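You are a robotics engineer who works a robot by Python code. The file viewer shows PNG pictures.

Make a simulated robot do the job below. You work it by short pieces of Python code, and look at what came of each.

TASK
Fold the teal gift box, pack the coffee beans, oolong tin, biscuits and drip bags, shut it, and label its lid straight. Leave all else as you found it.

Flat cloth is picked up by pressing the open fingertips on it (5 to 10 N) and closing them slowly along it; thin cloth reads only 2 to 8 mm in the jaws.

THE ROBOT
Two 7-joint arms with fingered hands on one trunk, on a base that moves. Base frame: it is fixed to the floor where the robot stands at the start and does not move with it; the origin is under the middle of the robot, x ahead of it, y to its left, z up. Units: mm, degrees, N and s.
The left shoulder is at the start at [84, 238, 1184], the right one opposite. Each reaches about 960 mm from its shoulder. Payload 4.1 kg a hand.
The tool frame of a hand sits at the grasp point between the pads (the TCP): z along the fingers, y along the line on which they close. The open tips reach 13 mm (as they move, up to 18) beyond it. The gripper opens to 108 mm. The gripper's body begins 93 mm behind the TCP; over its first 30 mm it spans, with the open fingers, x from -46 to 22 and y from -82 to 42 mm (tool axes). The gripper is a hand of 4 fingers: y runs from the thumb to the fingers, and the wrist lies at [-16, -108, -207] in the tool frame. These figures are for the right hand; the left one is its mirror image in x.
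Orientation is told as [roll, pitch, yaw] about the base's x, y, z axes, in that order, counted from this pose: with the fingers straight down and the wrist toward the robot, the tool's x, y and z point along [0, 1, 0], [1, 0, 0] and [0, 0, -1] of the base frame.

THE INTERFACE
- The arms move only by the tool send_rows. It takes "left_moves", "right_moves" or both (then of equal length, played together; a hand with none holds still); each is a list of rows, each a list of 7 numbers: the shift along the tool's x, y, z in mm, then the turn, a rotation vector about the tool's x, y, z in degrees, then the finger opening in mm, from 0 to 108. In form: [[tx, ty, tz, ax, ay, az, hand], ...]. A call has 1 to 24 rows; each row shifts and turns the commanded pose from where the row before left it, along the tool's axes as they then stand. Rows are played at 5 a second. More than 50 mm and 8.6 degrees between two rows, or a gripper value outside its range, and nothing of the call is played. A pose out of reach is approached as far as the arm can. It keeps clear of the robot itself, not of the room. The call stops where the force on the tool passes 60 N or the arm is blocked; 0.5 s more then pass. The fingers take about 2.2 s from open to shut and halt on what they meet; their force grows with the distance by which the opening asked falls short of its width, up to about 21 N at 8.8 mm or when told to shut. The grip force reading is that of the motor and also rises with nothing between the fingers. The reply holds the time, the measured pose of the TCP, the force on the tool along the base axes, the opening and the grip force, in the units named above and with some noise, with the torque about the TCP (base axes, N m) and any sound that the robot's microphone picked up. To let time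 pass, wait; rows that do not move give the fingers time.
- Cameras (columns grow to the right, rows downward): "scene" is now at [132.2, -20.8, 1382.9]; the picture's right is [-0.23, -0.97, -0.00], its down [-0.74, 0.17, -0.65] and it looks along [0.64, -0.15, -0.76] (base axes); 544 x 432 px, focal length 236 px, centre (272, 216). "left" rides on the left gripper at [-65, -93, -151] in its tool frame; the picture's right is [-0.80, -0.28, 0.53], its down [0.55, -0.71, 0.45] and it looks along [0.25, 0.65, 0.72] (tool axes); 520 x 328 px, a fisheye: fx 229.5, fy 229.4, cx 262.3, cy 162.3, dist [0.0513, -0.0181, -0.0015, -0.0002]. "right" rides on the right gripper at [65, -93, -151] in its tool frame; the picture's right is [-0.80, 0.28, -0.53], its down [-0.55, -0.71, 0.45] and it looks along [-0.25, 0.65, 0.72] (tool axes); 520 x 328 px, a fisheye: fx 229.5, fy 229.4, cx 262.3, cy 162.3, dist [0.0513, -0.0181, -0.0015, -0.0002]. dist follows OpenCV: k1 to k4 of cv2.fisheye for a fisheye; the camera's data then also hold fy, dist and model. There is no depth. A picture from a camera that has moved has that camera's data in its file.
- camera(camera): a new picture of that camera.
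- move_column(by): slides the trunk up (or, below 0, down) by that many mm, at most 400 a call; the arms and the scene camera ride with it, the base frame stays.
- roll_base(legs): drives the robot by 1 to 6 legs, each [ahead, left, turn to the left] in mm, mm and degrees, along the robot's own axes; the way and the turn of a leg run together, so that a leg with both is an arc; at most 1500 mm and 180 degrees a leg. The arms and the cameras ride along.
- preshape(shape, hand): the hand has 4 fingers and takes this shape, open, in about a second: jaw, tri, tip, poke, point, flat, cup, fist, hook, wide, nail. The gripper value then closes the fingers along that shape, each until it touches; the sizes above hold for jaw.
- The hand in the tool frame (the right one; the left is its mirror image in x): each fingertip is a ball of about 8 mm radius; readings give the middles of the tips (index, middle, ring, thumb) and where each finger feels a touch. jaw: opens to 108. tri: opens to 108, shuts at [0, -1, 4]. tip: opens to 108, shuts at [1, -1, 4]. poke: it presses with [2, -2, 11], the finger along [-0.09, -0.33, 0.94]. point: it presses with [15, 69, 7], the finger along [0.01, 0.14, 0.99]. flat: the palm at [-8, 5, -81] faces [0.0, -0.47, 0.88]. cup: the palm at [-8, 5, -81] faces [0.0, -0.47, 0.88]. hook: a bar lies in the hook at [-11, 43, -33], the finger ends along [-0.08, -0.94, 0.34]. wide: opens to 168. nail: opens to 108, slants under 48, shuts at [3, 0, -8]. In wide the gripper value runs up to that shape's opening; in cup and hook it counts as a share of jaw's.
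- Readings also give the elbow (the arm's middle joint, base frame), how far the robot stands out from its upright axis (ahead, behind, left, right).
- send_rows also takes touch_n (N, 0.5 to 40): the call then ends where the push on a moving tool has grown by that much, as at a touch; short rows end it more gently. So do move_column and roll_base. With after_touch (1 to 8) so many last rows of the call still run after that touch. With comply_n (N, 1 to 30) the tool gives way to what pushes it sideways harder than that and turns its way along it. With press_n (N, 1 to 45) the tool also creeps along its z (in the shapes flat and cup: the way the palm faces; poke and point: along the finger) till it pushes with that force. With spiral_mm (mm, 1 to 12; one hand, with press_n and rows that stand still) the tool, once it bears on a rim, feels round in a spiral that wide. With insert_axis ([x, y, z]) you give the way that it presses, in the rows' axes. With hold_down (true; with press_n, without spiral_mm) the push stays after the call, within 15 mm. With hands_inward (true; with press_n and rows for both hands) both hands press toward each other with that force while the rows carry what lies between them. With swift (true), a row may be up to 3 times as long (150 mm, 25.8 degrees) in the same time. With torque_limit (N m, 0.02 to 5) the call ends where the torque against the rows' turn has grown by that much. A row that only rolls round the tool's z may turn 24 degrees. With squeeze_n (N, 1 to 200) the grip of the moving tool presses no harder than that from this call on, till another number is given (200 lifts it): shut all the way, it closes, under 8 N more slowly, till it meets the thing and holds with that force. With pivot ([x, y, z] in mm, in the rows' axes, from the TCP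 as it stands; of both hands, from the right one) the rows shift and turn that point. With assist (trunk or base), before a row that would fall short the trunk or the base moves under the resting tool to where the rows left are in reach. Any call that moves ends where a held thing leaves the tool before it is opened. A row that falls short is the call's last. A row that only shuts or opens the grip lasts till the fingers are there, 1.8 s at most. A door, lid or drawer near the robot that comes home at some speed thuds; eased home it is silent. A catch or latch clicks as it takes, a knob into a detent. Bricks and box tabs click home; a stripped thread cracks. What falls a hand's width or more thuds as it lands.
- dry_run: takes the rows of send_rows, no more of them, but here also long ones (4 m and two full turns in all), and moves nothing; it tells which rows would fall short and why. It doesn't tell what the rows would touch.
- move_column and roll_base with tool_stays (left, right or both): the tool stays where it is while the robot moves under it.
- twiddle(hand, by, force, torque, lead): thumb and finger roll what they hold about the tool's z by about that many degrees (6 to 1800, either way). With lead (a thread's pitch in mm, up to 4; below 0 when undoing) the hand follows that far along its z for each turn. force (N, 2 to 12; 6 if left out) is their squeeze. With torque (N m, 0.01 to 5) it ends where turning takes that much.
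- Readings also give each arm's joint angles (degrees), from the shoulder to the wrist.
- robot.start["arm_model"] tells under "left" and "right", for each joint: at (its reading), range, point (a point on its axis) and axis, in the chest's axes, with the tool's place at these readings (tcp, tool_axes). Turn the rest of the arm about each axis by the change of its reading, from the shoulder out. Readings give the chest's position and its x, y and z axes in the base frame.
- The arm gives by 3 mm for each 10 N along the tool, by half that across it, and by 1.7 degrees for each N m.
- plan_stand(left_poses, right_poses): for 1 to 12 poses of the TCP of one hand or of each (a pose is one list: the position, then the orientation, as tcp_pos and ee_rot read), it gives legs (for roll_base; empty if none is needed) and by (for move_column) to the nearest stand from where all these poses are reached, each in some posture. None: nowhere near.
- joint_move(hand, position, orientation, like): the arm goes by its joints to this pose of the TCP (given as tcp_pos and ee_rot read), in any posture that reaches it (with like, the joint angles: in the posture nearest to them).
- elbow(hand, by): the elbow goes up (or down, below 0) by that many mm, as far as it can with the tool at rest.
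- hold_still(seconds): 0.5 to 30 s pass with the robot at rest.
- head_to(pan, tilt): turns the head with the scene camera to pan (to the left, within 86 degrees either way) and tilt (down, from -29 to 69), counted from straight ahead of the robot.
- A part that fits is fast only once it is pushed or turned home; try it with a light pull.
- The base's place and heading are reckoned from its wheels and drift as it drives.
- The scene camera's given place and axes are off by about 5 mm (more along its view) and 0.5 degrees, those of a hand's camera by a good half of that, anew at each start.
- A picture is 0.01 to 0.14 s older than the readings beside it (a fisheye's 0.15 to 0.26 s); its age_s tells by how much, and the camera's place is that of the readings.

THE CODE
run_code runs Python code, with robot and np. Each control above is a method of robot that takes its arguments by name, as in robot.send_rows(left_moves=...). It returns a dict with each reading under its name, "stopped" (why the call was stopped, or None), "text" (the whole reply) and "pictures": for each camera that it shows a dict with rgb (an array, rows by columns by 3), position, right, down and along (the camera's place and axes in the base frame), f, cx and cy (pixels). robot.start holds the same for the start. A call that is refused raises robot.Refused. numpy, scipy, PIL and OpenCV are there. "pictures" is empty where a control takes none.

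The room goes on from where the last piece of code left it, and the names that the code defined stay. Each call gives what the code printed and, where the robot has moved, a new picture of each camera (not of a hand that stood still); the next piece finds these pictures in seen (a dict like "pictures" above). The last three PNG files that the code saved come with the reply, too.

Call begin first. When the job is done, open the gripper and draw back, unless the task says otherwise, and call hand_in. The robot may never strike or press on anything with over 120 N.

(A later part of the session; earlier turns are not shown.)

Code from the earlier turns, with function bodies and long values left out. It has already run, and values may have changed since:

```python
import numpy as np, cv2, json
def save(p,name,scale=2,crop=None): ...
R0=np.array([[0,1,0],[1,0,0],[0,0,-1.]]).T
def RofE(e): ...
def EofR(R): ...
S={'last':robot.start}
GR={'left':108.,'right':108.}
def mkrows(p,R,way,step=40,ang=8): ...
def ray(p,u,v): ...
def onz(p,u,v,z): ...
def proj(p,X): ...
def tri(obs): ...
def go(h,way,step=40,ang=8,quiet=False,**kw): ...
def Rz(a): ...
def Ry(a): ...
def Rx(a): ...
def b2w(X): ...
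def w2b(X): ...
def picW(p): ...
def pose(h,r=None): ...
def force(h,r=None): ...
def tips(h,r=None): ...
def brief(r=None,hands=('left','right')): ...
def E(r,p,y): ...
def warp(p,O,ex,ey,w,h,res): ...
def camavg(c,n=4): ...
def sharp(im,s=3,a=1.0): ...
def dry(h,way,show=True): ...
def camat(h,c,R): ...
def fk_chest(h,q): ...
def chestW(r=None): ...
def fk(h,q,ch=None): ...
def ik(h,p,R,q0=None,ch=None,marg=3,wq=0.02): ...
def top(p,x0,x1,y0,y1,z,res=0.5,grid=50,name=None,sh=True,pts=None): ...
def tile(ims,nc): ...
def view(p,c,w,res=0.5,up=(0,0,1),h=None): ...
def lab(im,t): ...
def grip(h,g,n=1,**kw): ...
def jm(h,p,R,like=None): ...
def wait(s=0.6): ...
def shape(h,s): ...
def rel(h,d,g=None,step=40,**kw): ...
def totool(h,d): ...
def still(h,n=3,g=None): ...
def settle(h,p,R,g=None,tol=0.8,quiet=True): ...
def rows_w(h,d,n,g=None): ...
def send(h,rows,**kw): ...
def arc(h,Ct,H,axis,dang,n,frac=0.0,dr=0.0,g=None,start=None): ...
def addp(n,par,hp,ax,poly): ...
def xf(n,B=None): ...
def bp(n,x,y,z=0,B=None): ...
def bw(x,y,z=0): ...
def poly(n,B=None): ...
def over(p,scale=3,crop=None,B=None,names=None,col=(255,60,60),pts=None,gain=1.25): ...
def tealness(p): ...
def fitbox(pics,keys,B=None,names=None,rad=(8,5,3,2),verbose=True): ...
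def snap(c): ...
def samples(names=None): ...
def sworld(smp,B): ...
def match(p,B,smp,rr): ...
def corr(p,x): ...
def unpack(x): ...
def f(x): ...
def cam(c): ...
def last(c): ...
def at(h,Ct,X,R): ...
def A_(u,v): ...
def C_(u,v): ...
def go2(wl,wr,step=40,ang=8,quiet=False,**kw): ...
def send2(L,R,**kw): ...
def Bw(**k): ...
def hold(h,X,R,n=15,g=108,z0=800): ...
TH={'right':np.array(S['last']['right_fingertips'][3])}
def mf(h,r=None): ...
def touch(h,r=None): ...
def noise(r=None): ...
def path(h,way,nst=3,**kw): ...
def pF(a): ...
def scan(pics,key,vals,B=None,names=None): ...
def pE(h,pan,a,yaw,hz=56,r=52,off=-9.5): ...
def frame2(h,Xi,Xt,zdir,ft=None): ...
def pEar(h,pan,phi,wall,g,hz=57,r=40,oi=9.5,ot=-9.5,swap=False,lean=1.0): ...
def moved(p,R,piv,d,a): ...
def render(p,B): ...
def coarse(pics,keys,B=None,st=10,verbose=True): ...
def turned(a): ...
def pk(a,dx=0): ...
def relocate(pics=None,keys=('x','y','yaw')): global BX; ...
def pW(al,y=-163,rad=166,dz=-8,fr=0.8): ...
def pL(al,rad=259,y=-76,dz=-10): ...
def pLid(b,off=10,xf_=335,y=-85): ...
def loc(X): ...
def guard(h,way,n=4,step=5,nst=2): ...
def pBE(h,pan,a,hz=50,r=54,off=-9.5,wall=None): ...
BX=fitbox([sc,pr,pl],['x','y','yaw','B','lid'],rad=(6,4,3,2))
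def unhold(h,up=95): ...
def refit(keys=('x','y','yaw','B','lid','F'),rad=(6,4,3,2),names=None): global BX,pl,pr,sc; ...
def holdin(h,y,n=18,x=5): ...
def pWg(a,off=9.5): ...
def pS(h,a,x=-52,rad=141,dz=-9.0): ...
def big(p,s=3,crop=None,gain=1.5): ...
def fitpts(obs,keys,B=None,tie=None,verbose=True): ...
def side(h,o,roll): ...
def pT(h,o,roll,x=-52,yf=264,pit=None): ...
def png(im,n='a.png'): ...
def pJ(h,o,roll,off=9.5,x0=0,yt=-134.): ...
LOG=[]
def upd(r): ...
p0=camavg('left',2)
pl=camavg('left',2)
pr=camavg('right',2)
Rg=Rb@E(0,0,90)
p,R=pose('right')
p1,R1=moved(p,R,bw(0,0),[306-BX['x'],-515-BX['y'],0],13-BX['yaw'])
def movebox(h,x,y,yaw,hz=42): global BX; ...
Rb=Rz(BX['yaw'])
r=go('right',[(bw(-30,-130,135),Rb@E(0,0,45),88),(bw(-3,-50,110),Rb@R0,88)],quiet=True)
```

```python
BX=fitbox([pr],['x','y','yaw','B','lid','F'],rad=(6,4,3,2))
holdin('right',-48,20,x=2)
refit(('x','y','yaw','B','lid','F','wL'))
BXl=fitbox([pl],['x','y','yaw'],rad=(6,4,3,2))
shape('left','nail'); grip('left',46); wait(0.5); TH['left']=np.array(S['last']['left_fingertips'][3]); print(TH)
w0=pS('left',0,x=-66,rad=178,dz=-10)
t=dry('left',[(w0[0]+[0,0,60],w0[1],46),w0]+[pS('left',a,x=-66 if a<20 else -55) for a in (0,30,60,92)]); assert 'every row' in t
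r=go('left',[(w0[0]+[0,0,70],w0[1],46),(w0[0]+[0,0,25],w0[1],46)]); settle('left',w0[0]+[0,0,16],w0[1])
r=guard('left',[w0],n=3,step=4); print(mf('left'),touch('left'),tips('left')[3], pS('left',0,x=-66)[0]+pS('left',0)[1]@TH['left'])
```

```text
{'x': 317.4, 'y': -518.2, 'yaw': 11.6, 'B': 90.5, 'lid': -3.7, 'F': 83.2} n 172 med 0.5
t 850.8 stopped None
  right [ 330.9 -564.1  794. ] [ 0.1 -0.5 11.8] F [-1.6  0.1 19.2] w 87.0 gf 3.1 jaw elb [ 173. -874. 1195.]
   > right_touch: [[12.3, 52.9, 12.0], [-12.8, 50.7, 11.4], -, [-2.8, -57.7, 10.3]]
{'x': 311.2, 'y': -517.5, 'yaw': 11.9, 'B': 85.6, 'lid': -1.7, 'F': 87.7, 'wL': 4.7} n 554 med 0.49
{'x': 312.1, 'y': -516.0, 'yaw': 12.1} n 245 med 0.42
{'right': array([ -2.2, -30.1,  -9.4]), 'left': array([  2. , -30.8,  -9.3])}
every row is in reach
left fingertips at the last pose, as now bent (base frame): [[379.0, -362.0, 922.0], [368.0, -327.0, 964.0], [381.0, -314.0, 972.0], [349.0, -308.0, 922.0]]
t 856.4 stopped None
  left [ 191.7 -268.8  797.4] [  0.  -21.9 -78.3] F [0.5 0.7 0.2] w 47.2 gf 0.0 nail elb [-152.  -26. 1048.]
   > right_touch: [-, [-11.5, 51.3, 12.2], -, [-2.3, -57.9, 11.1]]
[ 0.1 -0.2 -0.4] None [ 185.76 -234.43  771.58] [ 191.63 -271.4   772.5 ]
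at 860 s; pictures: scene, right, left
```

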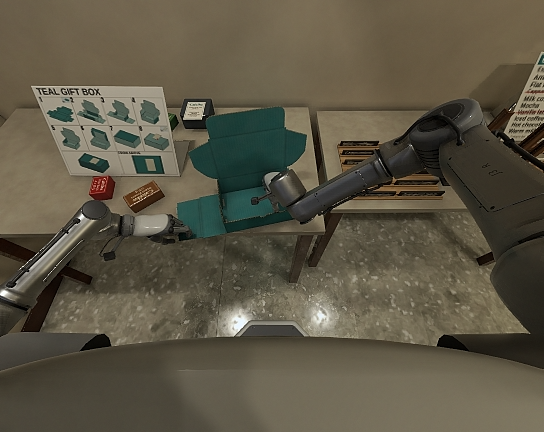

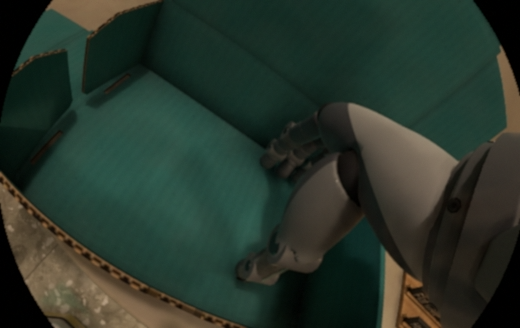

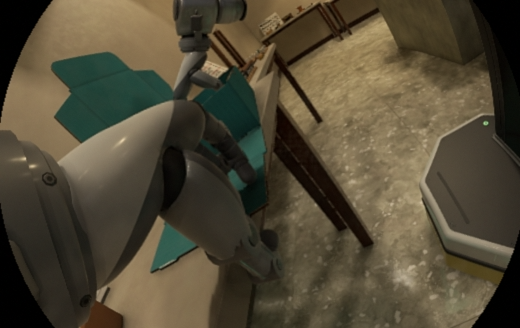

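```python
r=guard('left',[pS('left',0,x=-66,rad=142,dz=-10)],n=4,step=4); print(mf('left'),touch('left')); assert not r['stopped']
xs=lambda a: float(np.interp(a,[0,12,45],[-66,-66,-40]))
a0=0
for a in (20,50,75):
    r=guard('left',[pS('left',x,x=xs(x)) for x in np.arange(a0+5,a+1,5)],n=6,step=10,nst=3); a0=a; print(a,mf('left'),touch('left'))
    assert not r['stopped'] and touch('left')
r=guard('left',[pT('left',*q,x=-40) for q in [(75,17),(82,17),(90,17),(90,22)]],n=7,step=8,nst=3); print(mf('left'),touch('left'))
pl=camavg('left',1); pr=camavg('right',1); B=side('left',90,22)
r=path('left',[pT('left',*q,x=-40) for q in [(82,17),(72,14),(62,11),(52,8),(44,6)]],step=8); print(mf('left'),touch('left'))
p,R=pose('left'); Rb=Rz(BX['yaw'])
r=guard('left',[(p+Rb@[0,22,0],R,46),(p+Rb@[0,32,50],R,46)],n=3,step=10); print(mf('left'),touch('left'))
r=go('left',[(bw(-30,300,160),Rb@E(0,-30,-85),46)])
wait(0.6); pl2=camavg('left',2); pr2=camavg('right',2); sc=camavg('scene',2)
B2=coarse([sc,pl2],['oL','sL'],B=side('left',45,6))
png(tile([over(pr,1.5,B=B),over(pl,1.5,B=B),over(pl2,1.5,B=B2),over(sc,4,(150,130,340,250),B=B2)],2))
```

```text
[ 0.3 -0.   0. ] None
20 [-0.8  0.5 -1. ] left_touch: [-, -, -, [2.3, -26.6, -14.0]]
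50 [-0.   0.7 -1. ] left_touch: [-, -, -, [2.9, -23.7, -12.2]]
75 [-0.3  0.7 -0.4] left_touch: [-, -, -, [1.1, -22.5, -8.6]]
[-1.   0.8 -0.2] left_touch: [-, -, -, [1.7, -24.3, -7.1]]
[0.1 0.1 0.1] None
[-0.2  0.2  0.3] None
t 884.2 stopped None
  left [ 219.4 -227.7  940.9] [  0.4 -30.6 -73.1] F [ 0.5  1.  -0.1] w 46.9 gf 0.0 nail elb [-165.    8. 1093.]
   > right_touch: [[11.1, 55.0, 12.5], [-11.3, 51.3, 11.6], -, [-2.8, -59.2, 11.1]]
coarse {'oL': 57.0, 'sL': -22.6}
at 885 s; pictures: scene, left, a.png
```

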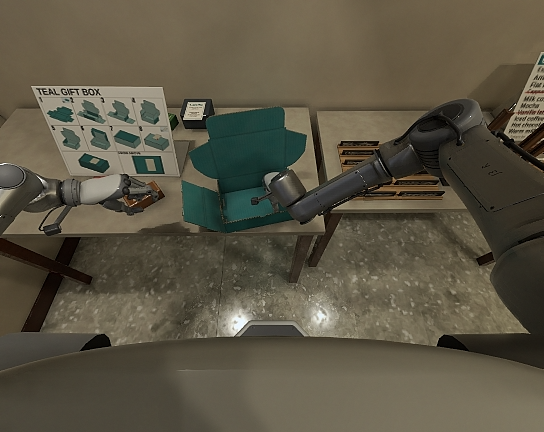

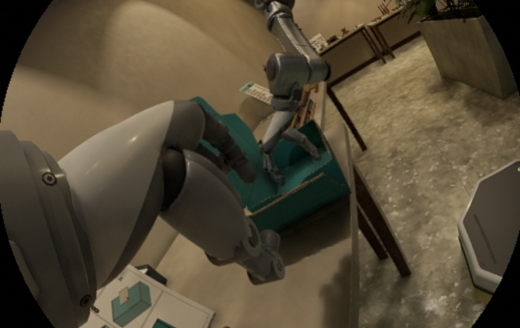

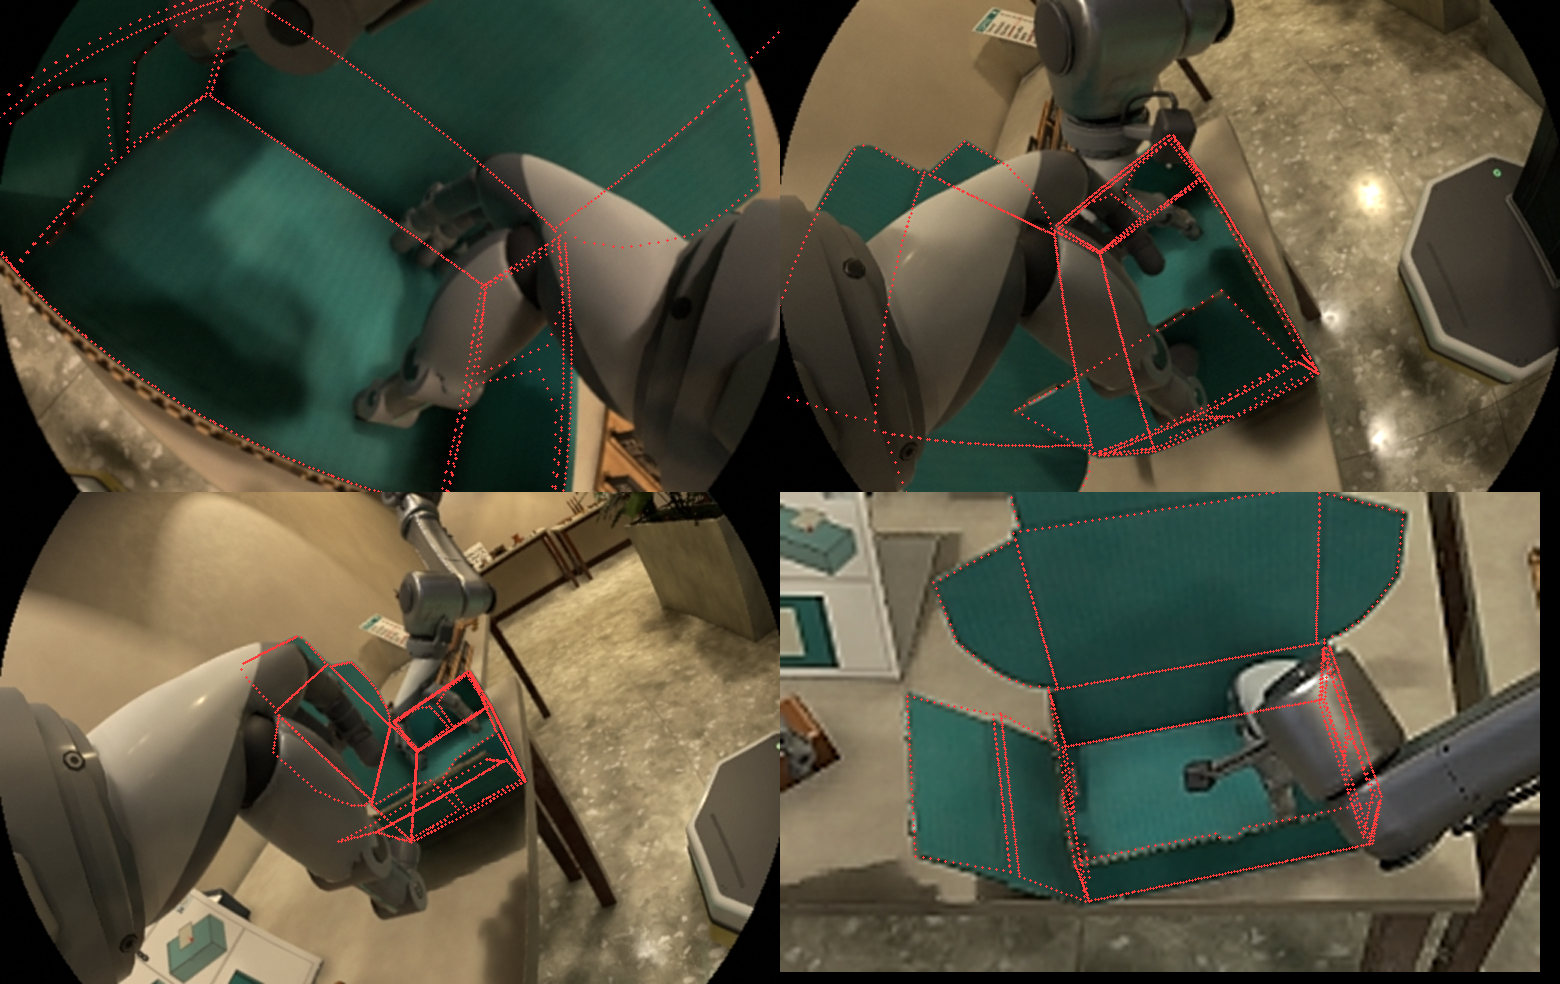

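```python
B2=fitbox([sc,pl2],['oL'],B=side('left',45,4),names=['oL','iL','sL'],rad=(6,4,3))
o0=B2['oL']
shape('left','jaw'); grip('left',60); wait(0.5)
seq=[(o0,4),(o0+12,12),(72,17),(83,17),(90,20),(90,32),(90,45),(90,60),(90,75),(90,90),(90,105)]
w0=pJ('left',o0,4,off=32)
Rb=Rz(BX['yaw']); pre=w0[0]+Rb@[0,45,25]
print(loc(w0[0]),w0[0])
t=dry('left',[(pre,w0[1],60),w0]+[pJ('left',*q) for q in seq+[(90,135),(90,180)]]); assert 'every row' in t
png(tile([over(pl2,3,(160,90,400,260),B=B2),over(sc,4,(150,130,340,250),B=B2)],2))
```

```text
{'oL': 46.4} n 80 med 0.48
[ -9.5 266.7  54. ] [ 246.66 -258.53  835.55]
every row is in reach
left fingertips at the last pose, as now bent (base frame): [[404.0, -329.0, 814.0], [420.0, -321.0, 814.0], [434.0, -312.0, 818.0], [375.0, -259.0, 815.0]]
at 888 s; pictures: scene, left, a.png
```

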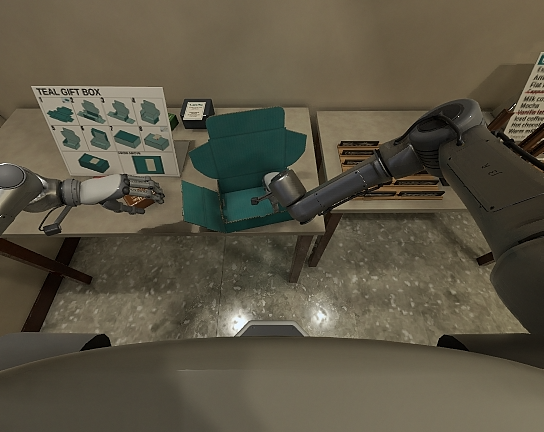

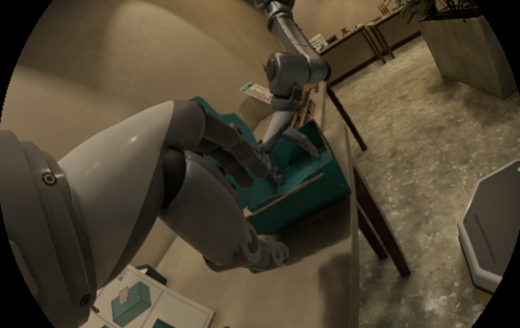

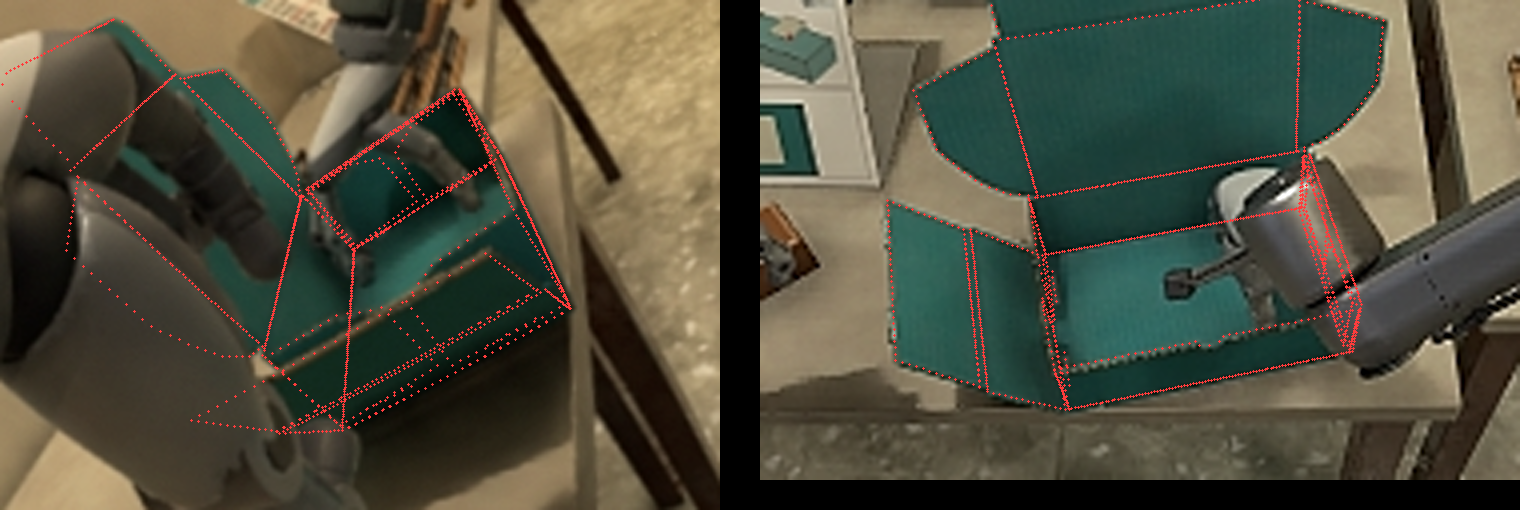

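```python
r=go('left',[(pre+[0,0,30],w0[1],60),(pre,w0[1],60)]); settle('left',pre,w0[1])
r=guard('left',[w0],n=3,step=8); assert not r['stopped']
for seg in (seq[:5],seq[5:8],seq[8:]):
    r=guard('left',[pJ('left',*q) for q in seg],n=9,step=6,nst=3); print(seg[-1],mf('left'),touch('left'),mf('right'))
    assert not r['stopped']
pl=camavg('left',2); pr=camavg('right',2); B=side('left',*seg[-1])
png(tile([over(pr,1.5,B=B),over(pl,1.5,B=B)],2))
```

```text
t 888.9 stopped None
  left [ 238.8 -215.3  864.2] [  0.  -45.1 -78.2] F [ 0.5  0.2 -1.1] w 59.9 gf 0.1 jaw elb [-117.  -51. 1035.]
   > right_touch: [[13.9, 54.6, 13.0], [-10.6, 51.0, 12.0], -, [-3.1, -58.9, 10.3]]
(90, 20) [-0.5  1.6  0.1] left_touch: [[-13.3, 39.8, 12.8], -, -, -] [-0.5 -0.4 18.9]
(90, 60) [-0.6  2.3  1.6] left_touch: [-, [11.3, 36.7, 13.4], -, -] [-0.  -0.5 18.8]
(90, 105) [-0.3  1.3  2.1] left_touch: [[-8.4, 30.4, 9.8], [10.1, 35.5, 13.3], -, -] [-0.1 -0.5 19.1]
at 906 s; pictures: scene, left, a.png
```

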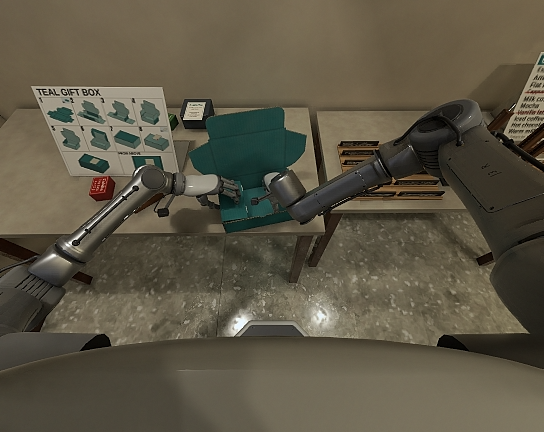

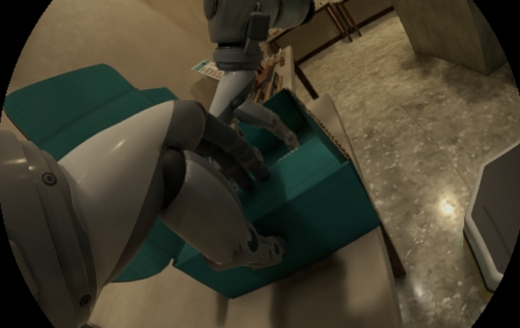

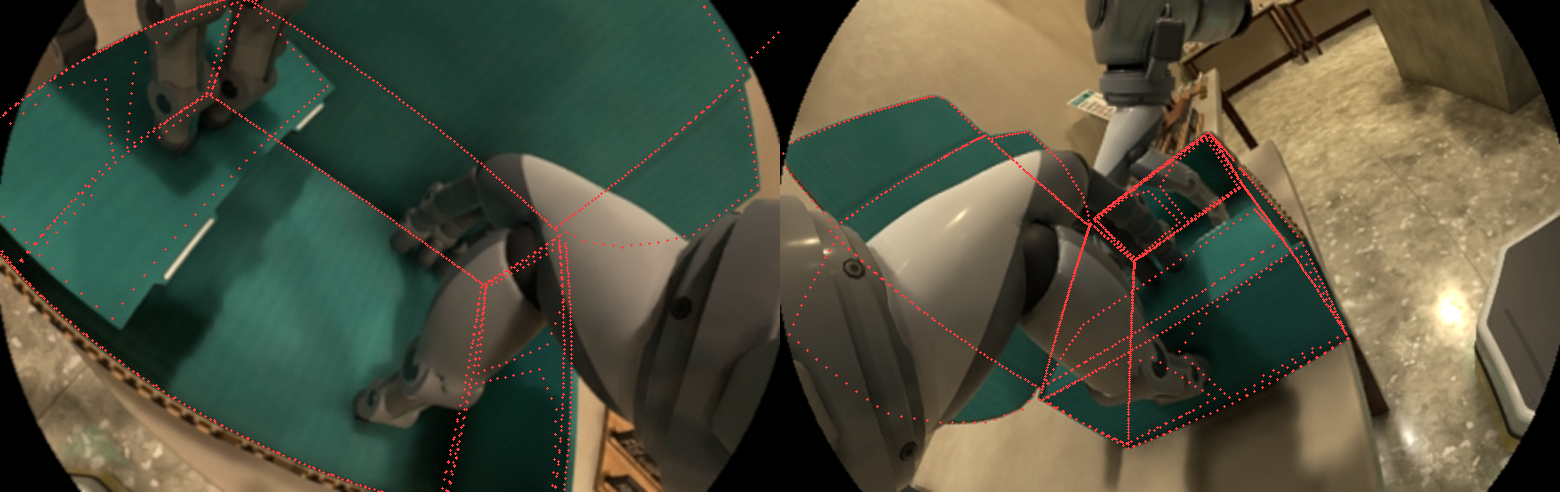

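```python
for seg in ([(90,113),(90,121),(90,129),(90,136)],[(90,143),(90,150),(90,157),(90,164)]):
    r=guard('left',[pJ('left',*q) for q in seg],n=11,step=8,nst=3); print(seg[-1],mf('left'),r['left_gripper_width'],r['left_grip_force'])
    assert not r['stopped']
r=send('left',rows_w('left',Rb@[0,2,0],1,0)+still('left',4,0),squeeze_n=7); GR['left']=0; print(mf('left'),r['left_gripper_width'],r['left_grip_force'])
r=send('left',rows_w('left',[0,0,-25],12)+still('left',3),touch_n=12); print(mf('left'),r['left_gripper_width'],r['left_grip_force'],[loc(t_) for t_ in tips('left')[[1,3]]])
r=send('left',rows_w('left',[0,0,2],1)+still('left',6),squeeze_n=200); print(mf('left'),r['left_gripper_width'],r['left_grip_force'],[loc(t_) for t_ in tips('left')[[1,3]]])
for i in range(12):
    f_=Rb.T@mf('left'); dz=1.4 if f_[2]>1 else (0.7 if f_[2]>-1.5 else 0); dy=0.7 if f_[1]>1.5 else 0
    r=send('left',rows_w('left',Rb@[0,dy,dz],2)+still('left',6))
    print(mf('left'),r['left_gripper_width'],r['left_grip_force'],[loc(t_) for t_ in tips('left')[[1,3]]])
    if r['left_gripper_width']<9: break
pl=camavg('left',2); pr=camavg('right',2)
png(tile([big(pl,3,(130,100,390,300)),big(pr,3,(0,0,260,200))],2))
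```

```text
(90, 136) [ 0.5 -0.   3.1] 40.9 1.3
(90, 164) [0.8 2.1 2.6] 25.5 10.0
[ 1.2 -0.3  4.2] 21.6 7.4
[ 0.1 -1.1  1.4] 21.6 7.0 [array([ 0.6, 95.7, 31. ]), array([-10.2, 132.2,  31. ])]
[-0.8  1.3  0.2] 18.3 21.1 [array([-0.3, 99.1, 31.5]), array([ -9.7, 132.3,  30.8])]
[-0.6  2.  -0.1] 18.5 21.2 [array([ -1. , 100. ,  32.3]), array([ -9.7, 130.8,  31.8])]
[-1.2  2.6  0. ] 18.2 20.8 [array([ -0.4, 100.3,  33.9]), array([ -9.1, 131. ,  33.5])]
[-1.1  1.6 -0.4] 16.2 20.9 [array([ -0.1, 103.3,  35.9]), array([ -9.3, 130.5,  34.3])]
[ 0.   2.  -0.1] 15.4 21.1 [array([  0.6, 103. ,  36. ]), array([ -8.9, 131. ,  34.6])]
[-0.3  3.  -0. ] 14.0 20.8 [array([  0.9, 105. ,  35.5]), array([ -8. , 130.9,  35.1])]
[-1.2  2.6 -0.5] 13.3 20.7 [array([  2.7, 106.1,  36.8]), array([ -7.3, 130. ,  35.9])]
[-0.3  3.4 -0.6] 11.0 21.3 [array([  0. , 108.4,  38.5]), array([-10. , 130.5,  38.5])]
[ 0.3  3.4 -0.5] 8.7 21.5 [array([  0.1, 110.5,  39.5]), array([ -9.6, 130.8,  39.4])]
at 932 s; pictures: scene, left, a.png
```

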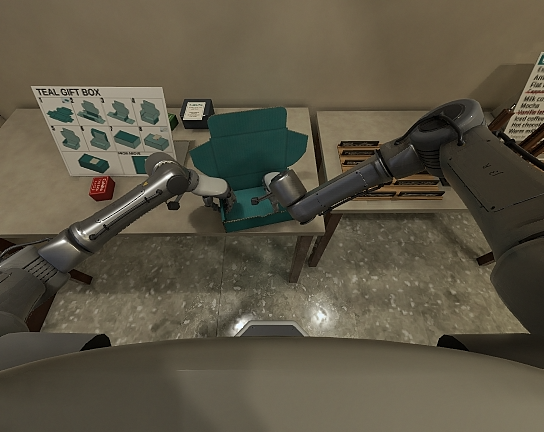

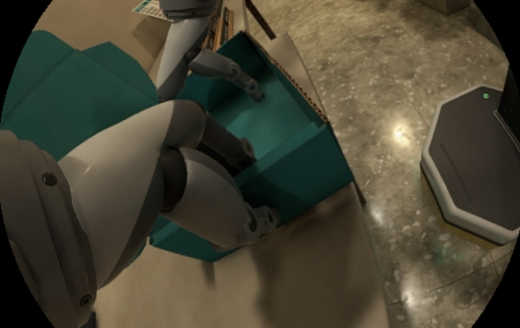

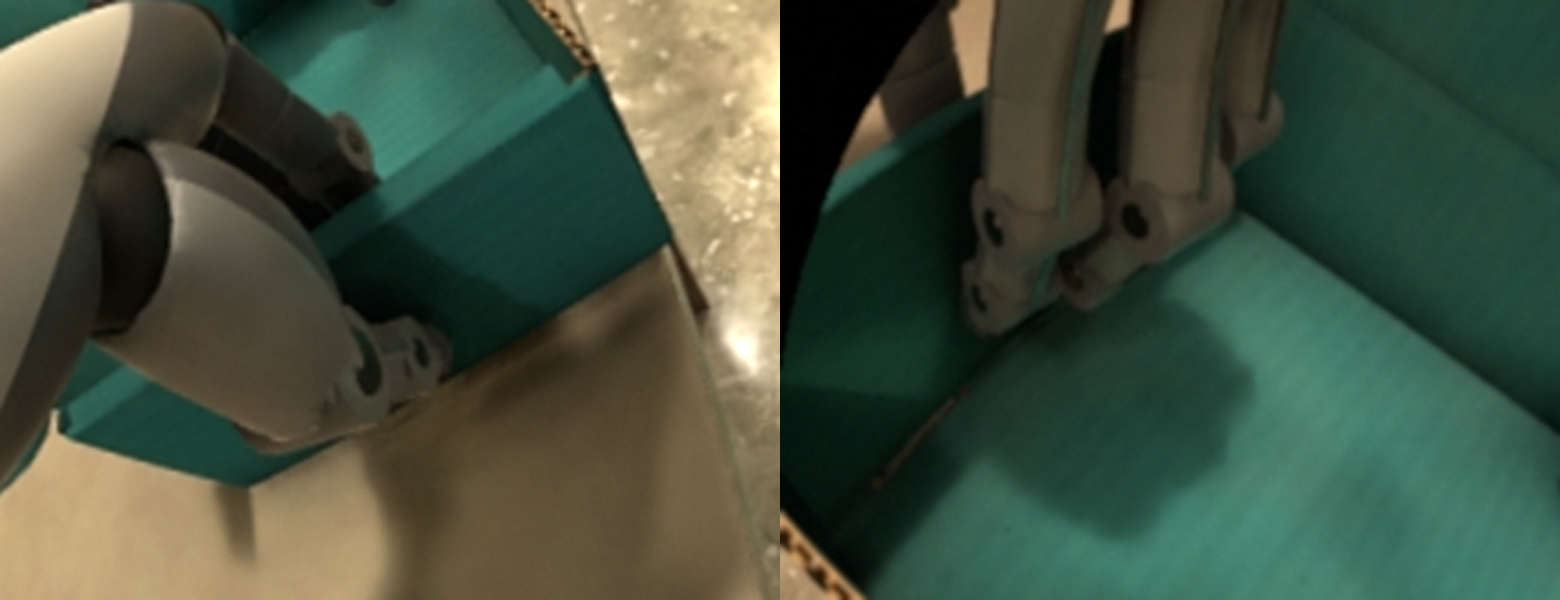

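```python
print(LOG[-3:])
for i in range(4):
    r=send('left',rows_w('left',Rb@[0,0,-3],3)+still('left',4)); print(mf('left'),r['left_gripper_width'],r['left_grip_force'],[loc(t_) for t_ in tips('left')[[1,3]]])
    if mf('left')[2]>2.5: break
r=send('left',still('left',5,0),squeeze_n=3); print(mf('left'),r['left_gripper_width'],r['left_grip_force'])
r=send('left',still('left',3,16)+still('left',3,24)+still('left',3,36)); GR['left']=36; print(mf('left'),touch('left'),r['left_gripper_width'],r['left_grip_force'])
pl=camavg('left',2); pr=camavg('right',2)
png(tile([big(pl,3,(130,100,390,300)),big(pr,3,(0,0,260,200))],2))
```

```text
[(802.6, 'heard: click, click, click, click'), (804.0, 'stopped in row 3 (left hand): the held thing left the tool; the commanded pose is now the measured one'), (913.1, "stopped in row 7 (left hand): the force on the tool changed by as much as was asked; the commanded pose now lies on the row's line, as far along as the tool got")]
[-1.3  4.4 -0.1] 8.6 20.9 [array([  0.7, 109.2,  36.1]), array([ -8.9, 129.4,  36. ])]
[-0.4  3.7 -0.2] 8.7 20.9 [array([ -0.2, 108.6,  33.6]), array([ -9.8, 128.9,  33.5])]
[-2.3  4.4  1.1] 8.9 20.9 [array([  0.6, 110.6,  32.6]), array([ -9.3, 130.2,  32.9])]
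[-4.   5.8  8.3] 9.6 20.6 [array([ -0.1, 109.5,  31.5]), array([ -9.7, 130.7,  31.1])]
   !! heard: click, click
[-2.5  4.4  5.4] 8.8 3.6
[-0.3  0.5  0.1] None 35.9 0.0
at 945 s; pictures: scene, left, a.png
```

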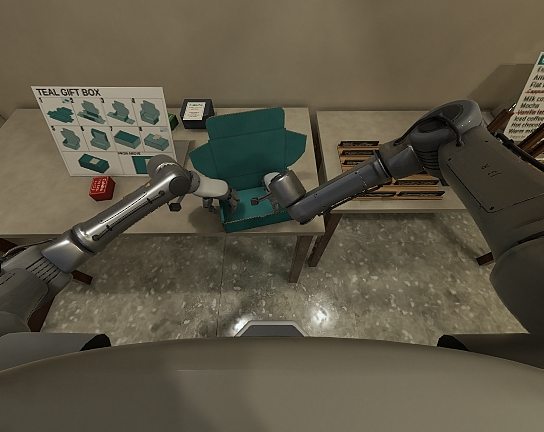

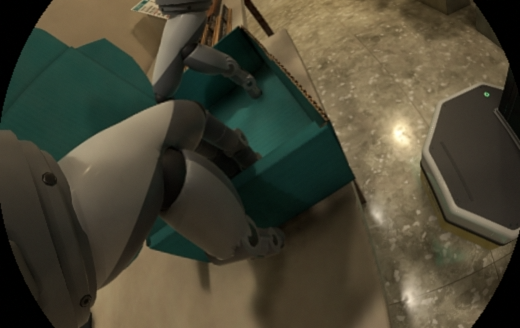

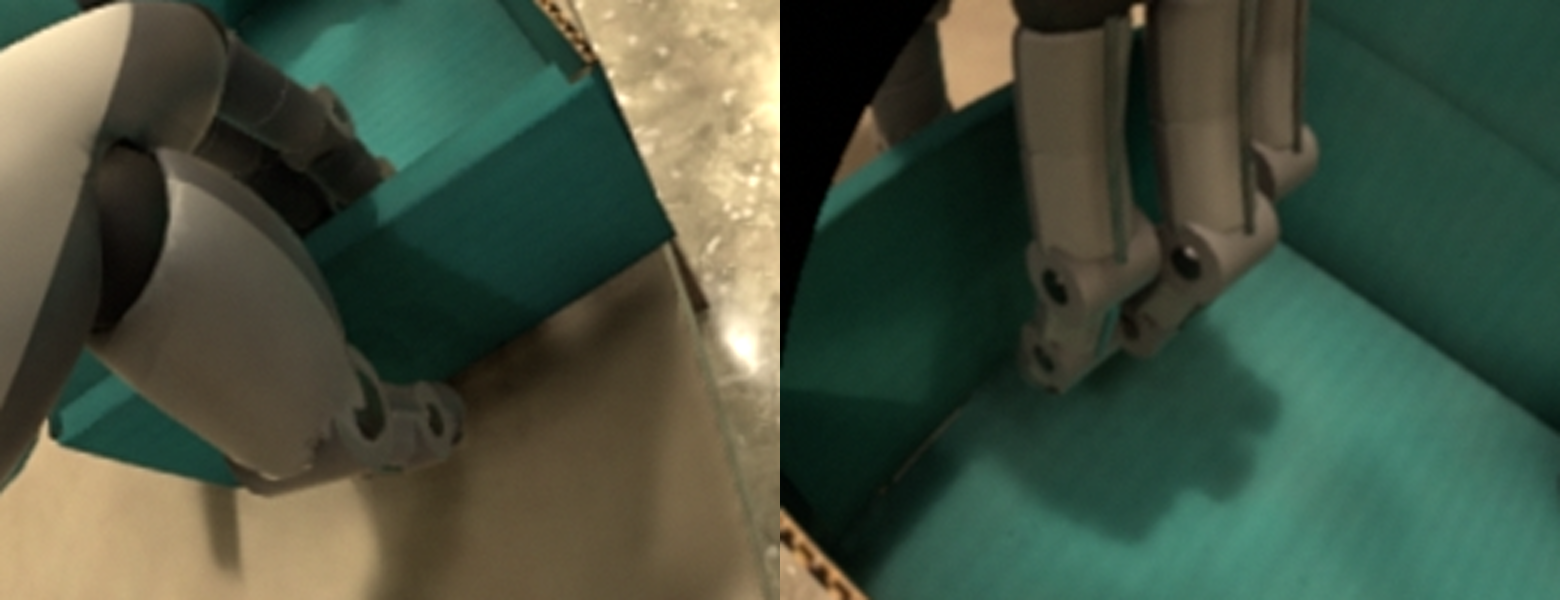

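```python
BX.update(oL=90,sL=90,iL=90)
r=rel('left',[0,0,90],step=15,quiet=True)
r=go('left',[(bw(-70,210,170),Rb@E(0,-10,-75),36)],quiet=True)
r=rel('right',[0,0,11],step=4,quiet=True); r=rel('right',[0,0,4],step=4,quiet=True); r=rel('right',Rb@[-8,0,0],step=4,quiet=True); r=rel('right',[0,0,95],step=20,quiet=True)
r=go('right',[(bw(-80,-200,170),Rb@E(0,0,40),88),((230,-800,1000),E(0,0,40),88)])
print(r['right_joint angles'])
q,e1,e2=ik('right',np.array([230,-800,1000.]),E(0,0,40),q0=[35,40,-40,125,45,-80,30]); print(q,e1,e2)
r=jm('right',[230,-800,1000],E(0,0,40),q)
r=go('right',[(bw(-60,-150,130),Rb@E(0,0,60),88)],quiet=True)
r=go('left',[(bw(-60,150,130),Rb@E(0,0,-60),88)],quiet=True)
wait(0.6); refit(('x','y','yaw','B','lid','F','wL','wR'))
png(tile([big(pl,2),big(pr,2)],1))
```

```text
t 954.5 stopped None
  right [ 231.3 -799.5 1003.6] [ 0.2  0.3 40.1] F [-0.3  0.2  0.4] w 89.0 gf 0.1 jaw elb [    9. -1108.  1414.]
[95.5, 79.5, -132.7, 132.2, 12.7, -21.1, 81.1]
[ 18.96  57.88 -26.86 136.77  52.97 -72.18  19.49] 0.0036240568517138944 0.0010652292530175945
t 957.7 stopped None
  right [ 229.5 -799.4 1000.3] [ 0.   0.  39.9] F [ 0.3 -0.  -0.4] w 89.3 gf 0.1 jaw elb [  -85. -1111.  1117.]
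   q [19.3, 59.0, -28.0, 137.3, 52.6, -71.2, 20.6]
{'x': 311.2, 'y': -519.0, 'yaw': 12.1, 'B': 83.4, 'lid': 1.1, 'F': 85.9, 'wL': 2.7, 'wR': 12.0} n 734 med 0.48
at 961 s; pictures: scene, right, left, a.png
```

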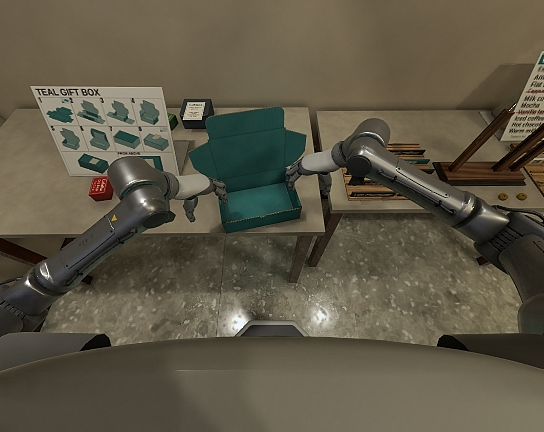

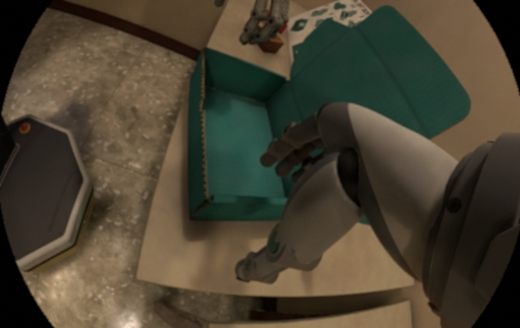

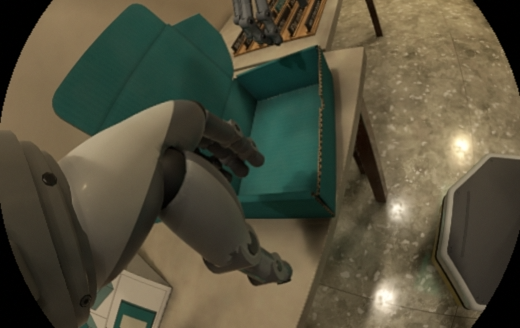

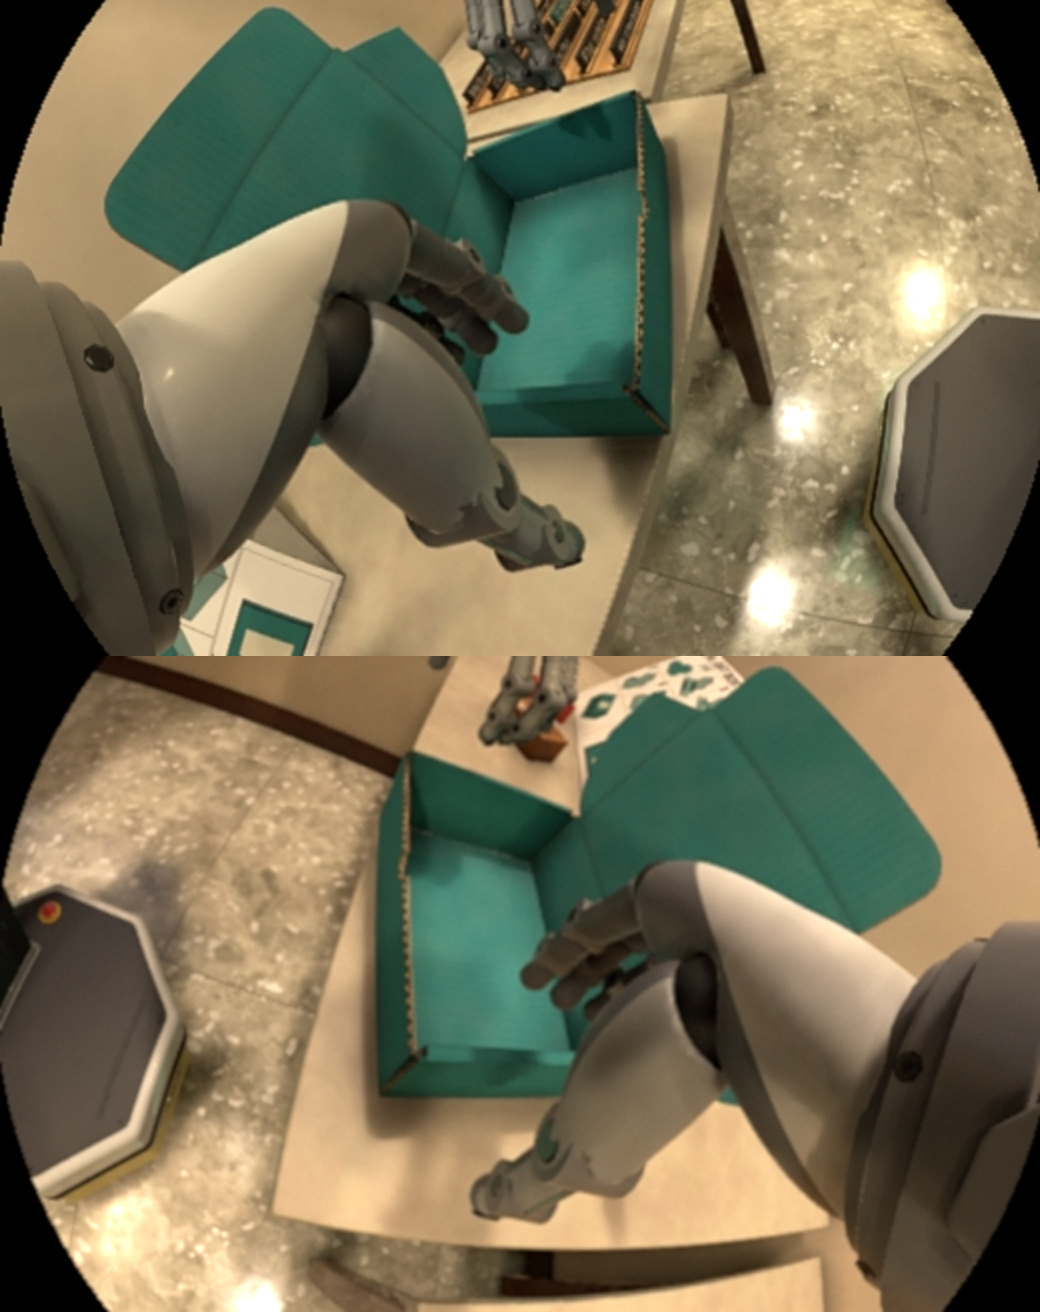

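```python
r=go('left',[((230,-230,1000),E(0,0,-50),88)],quiet=True)
movebox('right',345,-520,-1)
r=go('right',[((240,-700,960),E(0,0,60),88)],quiet=True); wait(0.6)
BX=coarse([camavg('scene',2),camavg('right',2)],['x','y','yaw'])
refit(('x','y','yaw','B','lid','F','wL','wR'))
r=upd(robot.head_to(pan=22,tilt=42)); sD=camavg('scene',4)
r=upd(robot.head_to(pan=0,tilt=60))
png(big(sD,4,(110,110,420,330),1.2),'a.png')
png(big(pr,3,(0,0,300,328),1.3),'b.png'); prC=pr; plC=pl
png(big(pl,3,(220,0,520,328),1.3),'c.png')
```

```text
[-0.   0.1  0.1] 2.8
[-0.3 -0.   0.2]
coarse {'x': 346.1, 'y': -518.3, 'yaw': -1.7}
{'x': 346.4, 'y': -518.4, 'yaw': -1.8, 'B': 85.1, 'lid': -1.2, 'F': 88.0, 'wL': 2.8, 'wR': 11.1} n 806 med 0.66
at 984 s; pictures: scene, right, left, a.png, b.png, c.png
```

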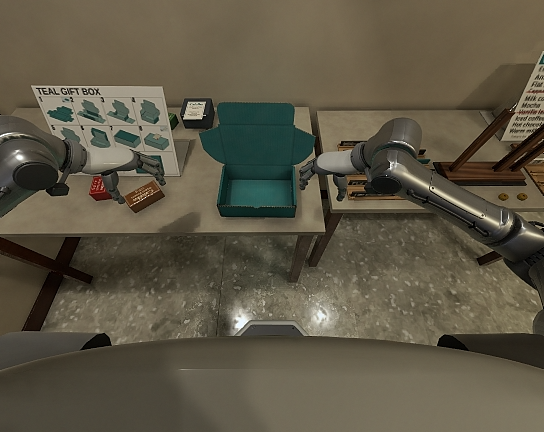

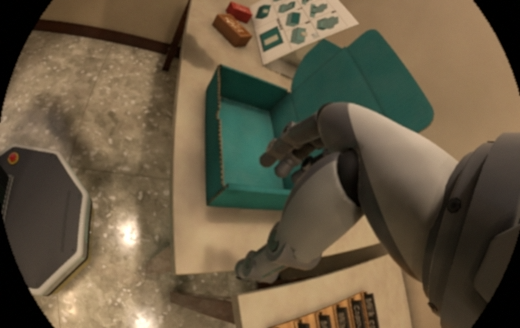

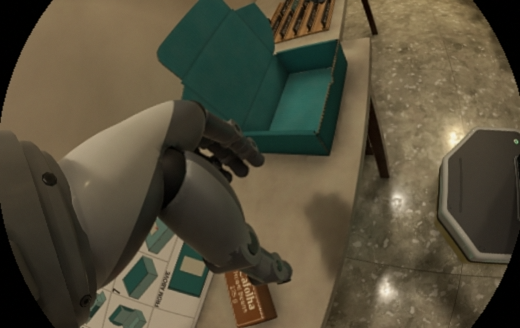

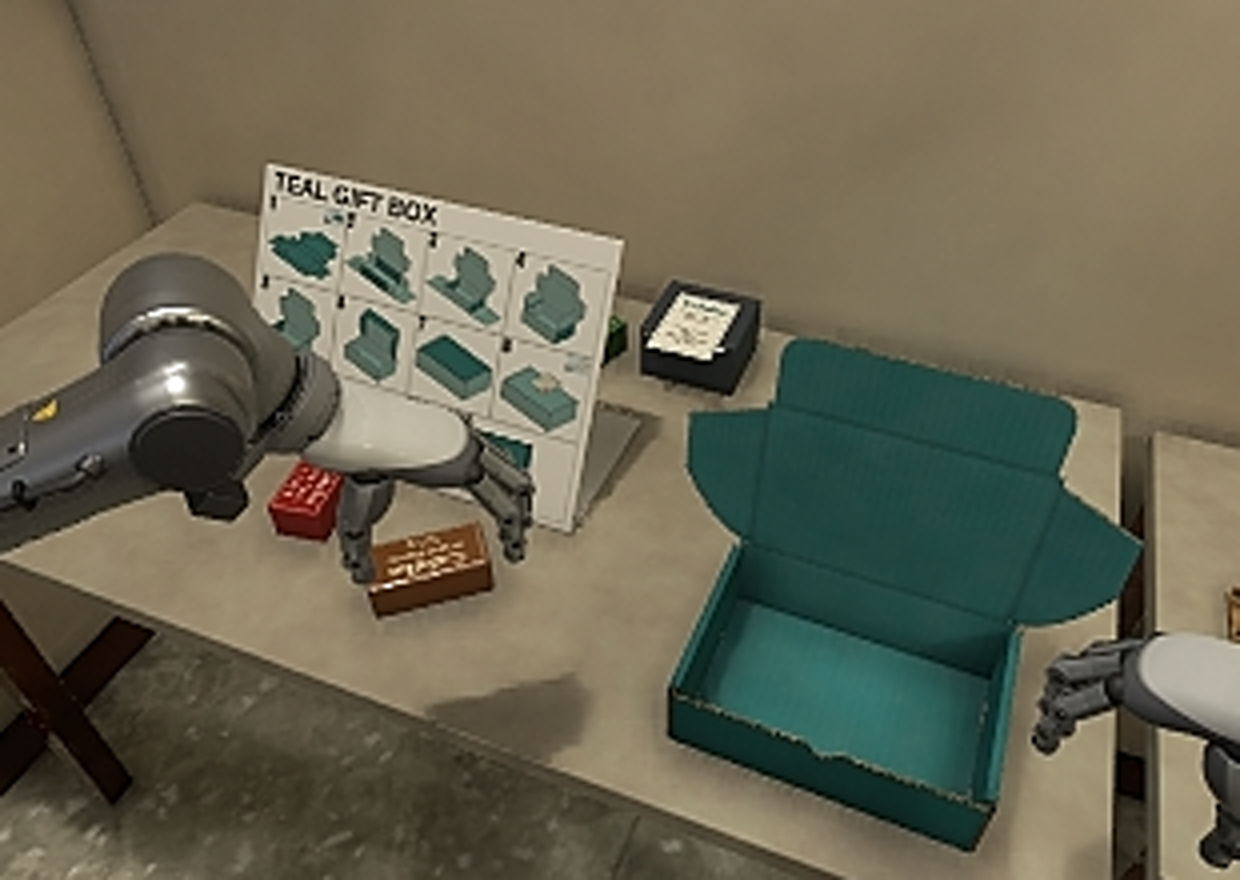

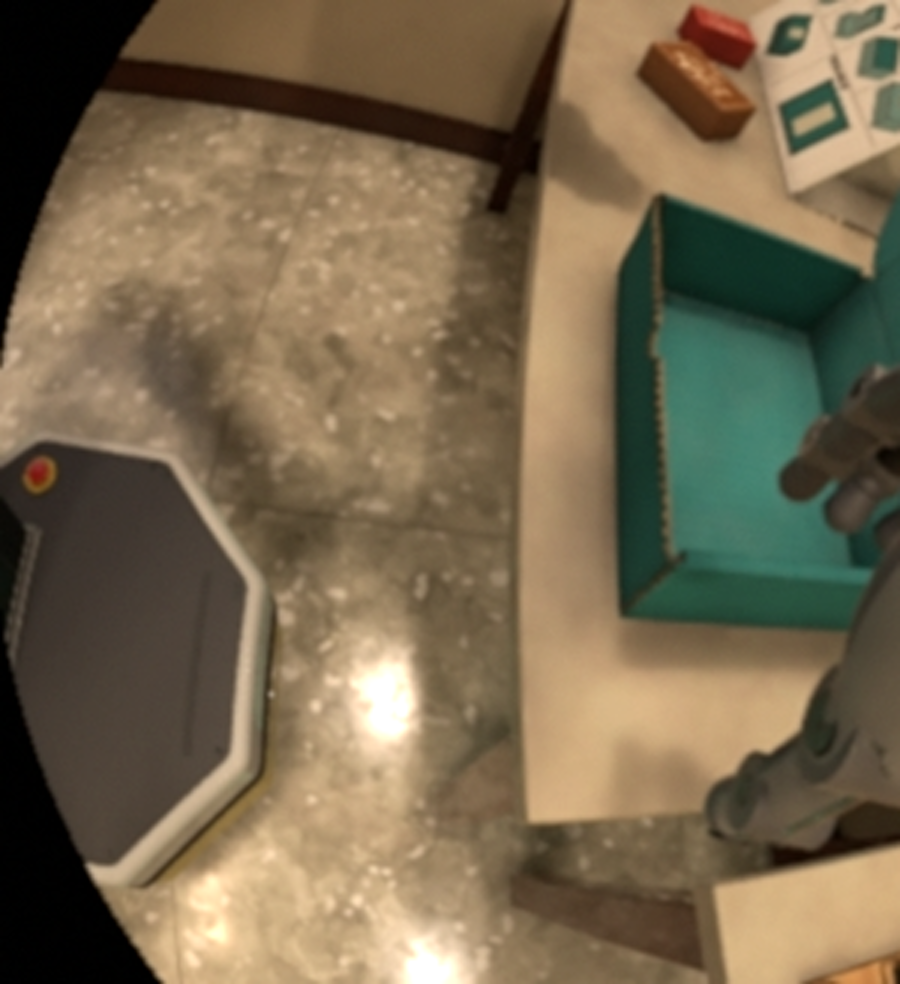

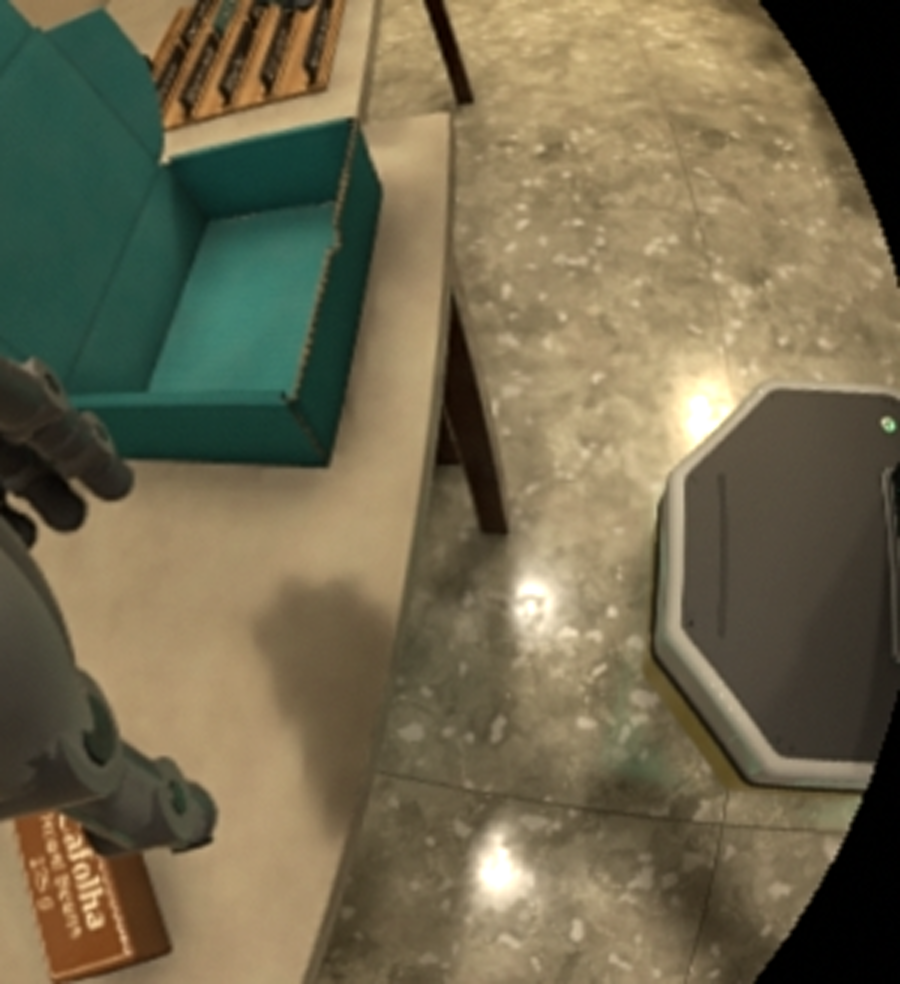

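```python
print('nose L',tri([(prC,255/3,580/3),(plC,220+665/3,628/3)]))
print('nose R',tri([(prC,245/3,765/3),(plC,220+675/3,485/3)]))
print('col L',tri([(prC,36/3,530/3),(plC,220+897/3,655/3)]))
print('col R',tri([(prC,10/3,648/3),(plC,220+885/3,470/3)]))
print(chestW()[0])
r=go('left',[((150,-330,950),E(0,0,-80),88)])
p,R=pose('left'); r=go('left',[((130,-330,950),E(0,0,-125),88)]); wait(0.5)
pA=camavg('left',2)
png(big(pA,2.5,None,1.3))
```

```text
nose L (array([  -9.87, -456.83,  257.64]), [6.1, 6.1])
nose R (array([ -20.54, -668.88,  213.02]), [1.8, 1.8])
col L (array([-326.36, -434.61,  260.8 ]), [0.2, 0.2])
col R (array([-264.14, -606.03,  388.36]), [3.4, 3.4])
[-265.23 -553.42 1299.4 ]
t 985.0 stopped None
  left [ 153.1 -330.   951.4] [  0.1   0.  -79.8] F [0.2 0.3 0.3] w 90.0 gf 0.1 jaw elb [-105.    9. 1116.]
t 986.7 stopped None
  left [ 129.8 -329.5  952.2] [   0.4    0.1 -125.5] F [-0.   0.2 -0.3] w 90.0 gf 0.1 jaw elb [ -35.   -0. 1136.]
at 987 s; pictures: scene, left, a.png
```

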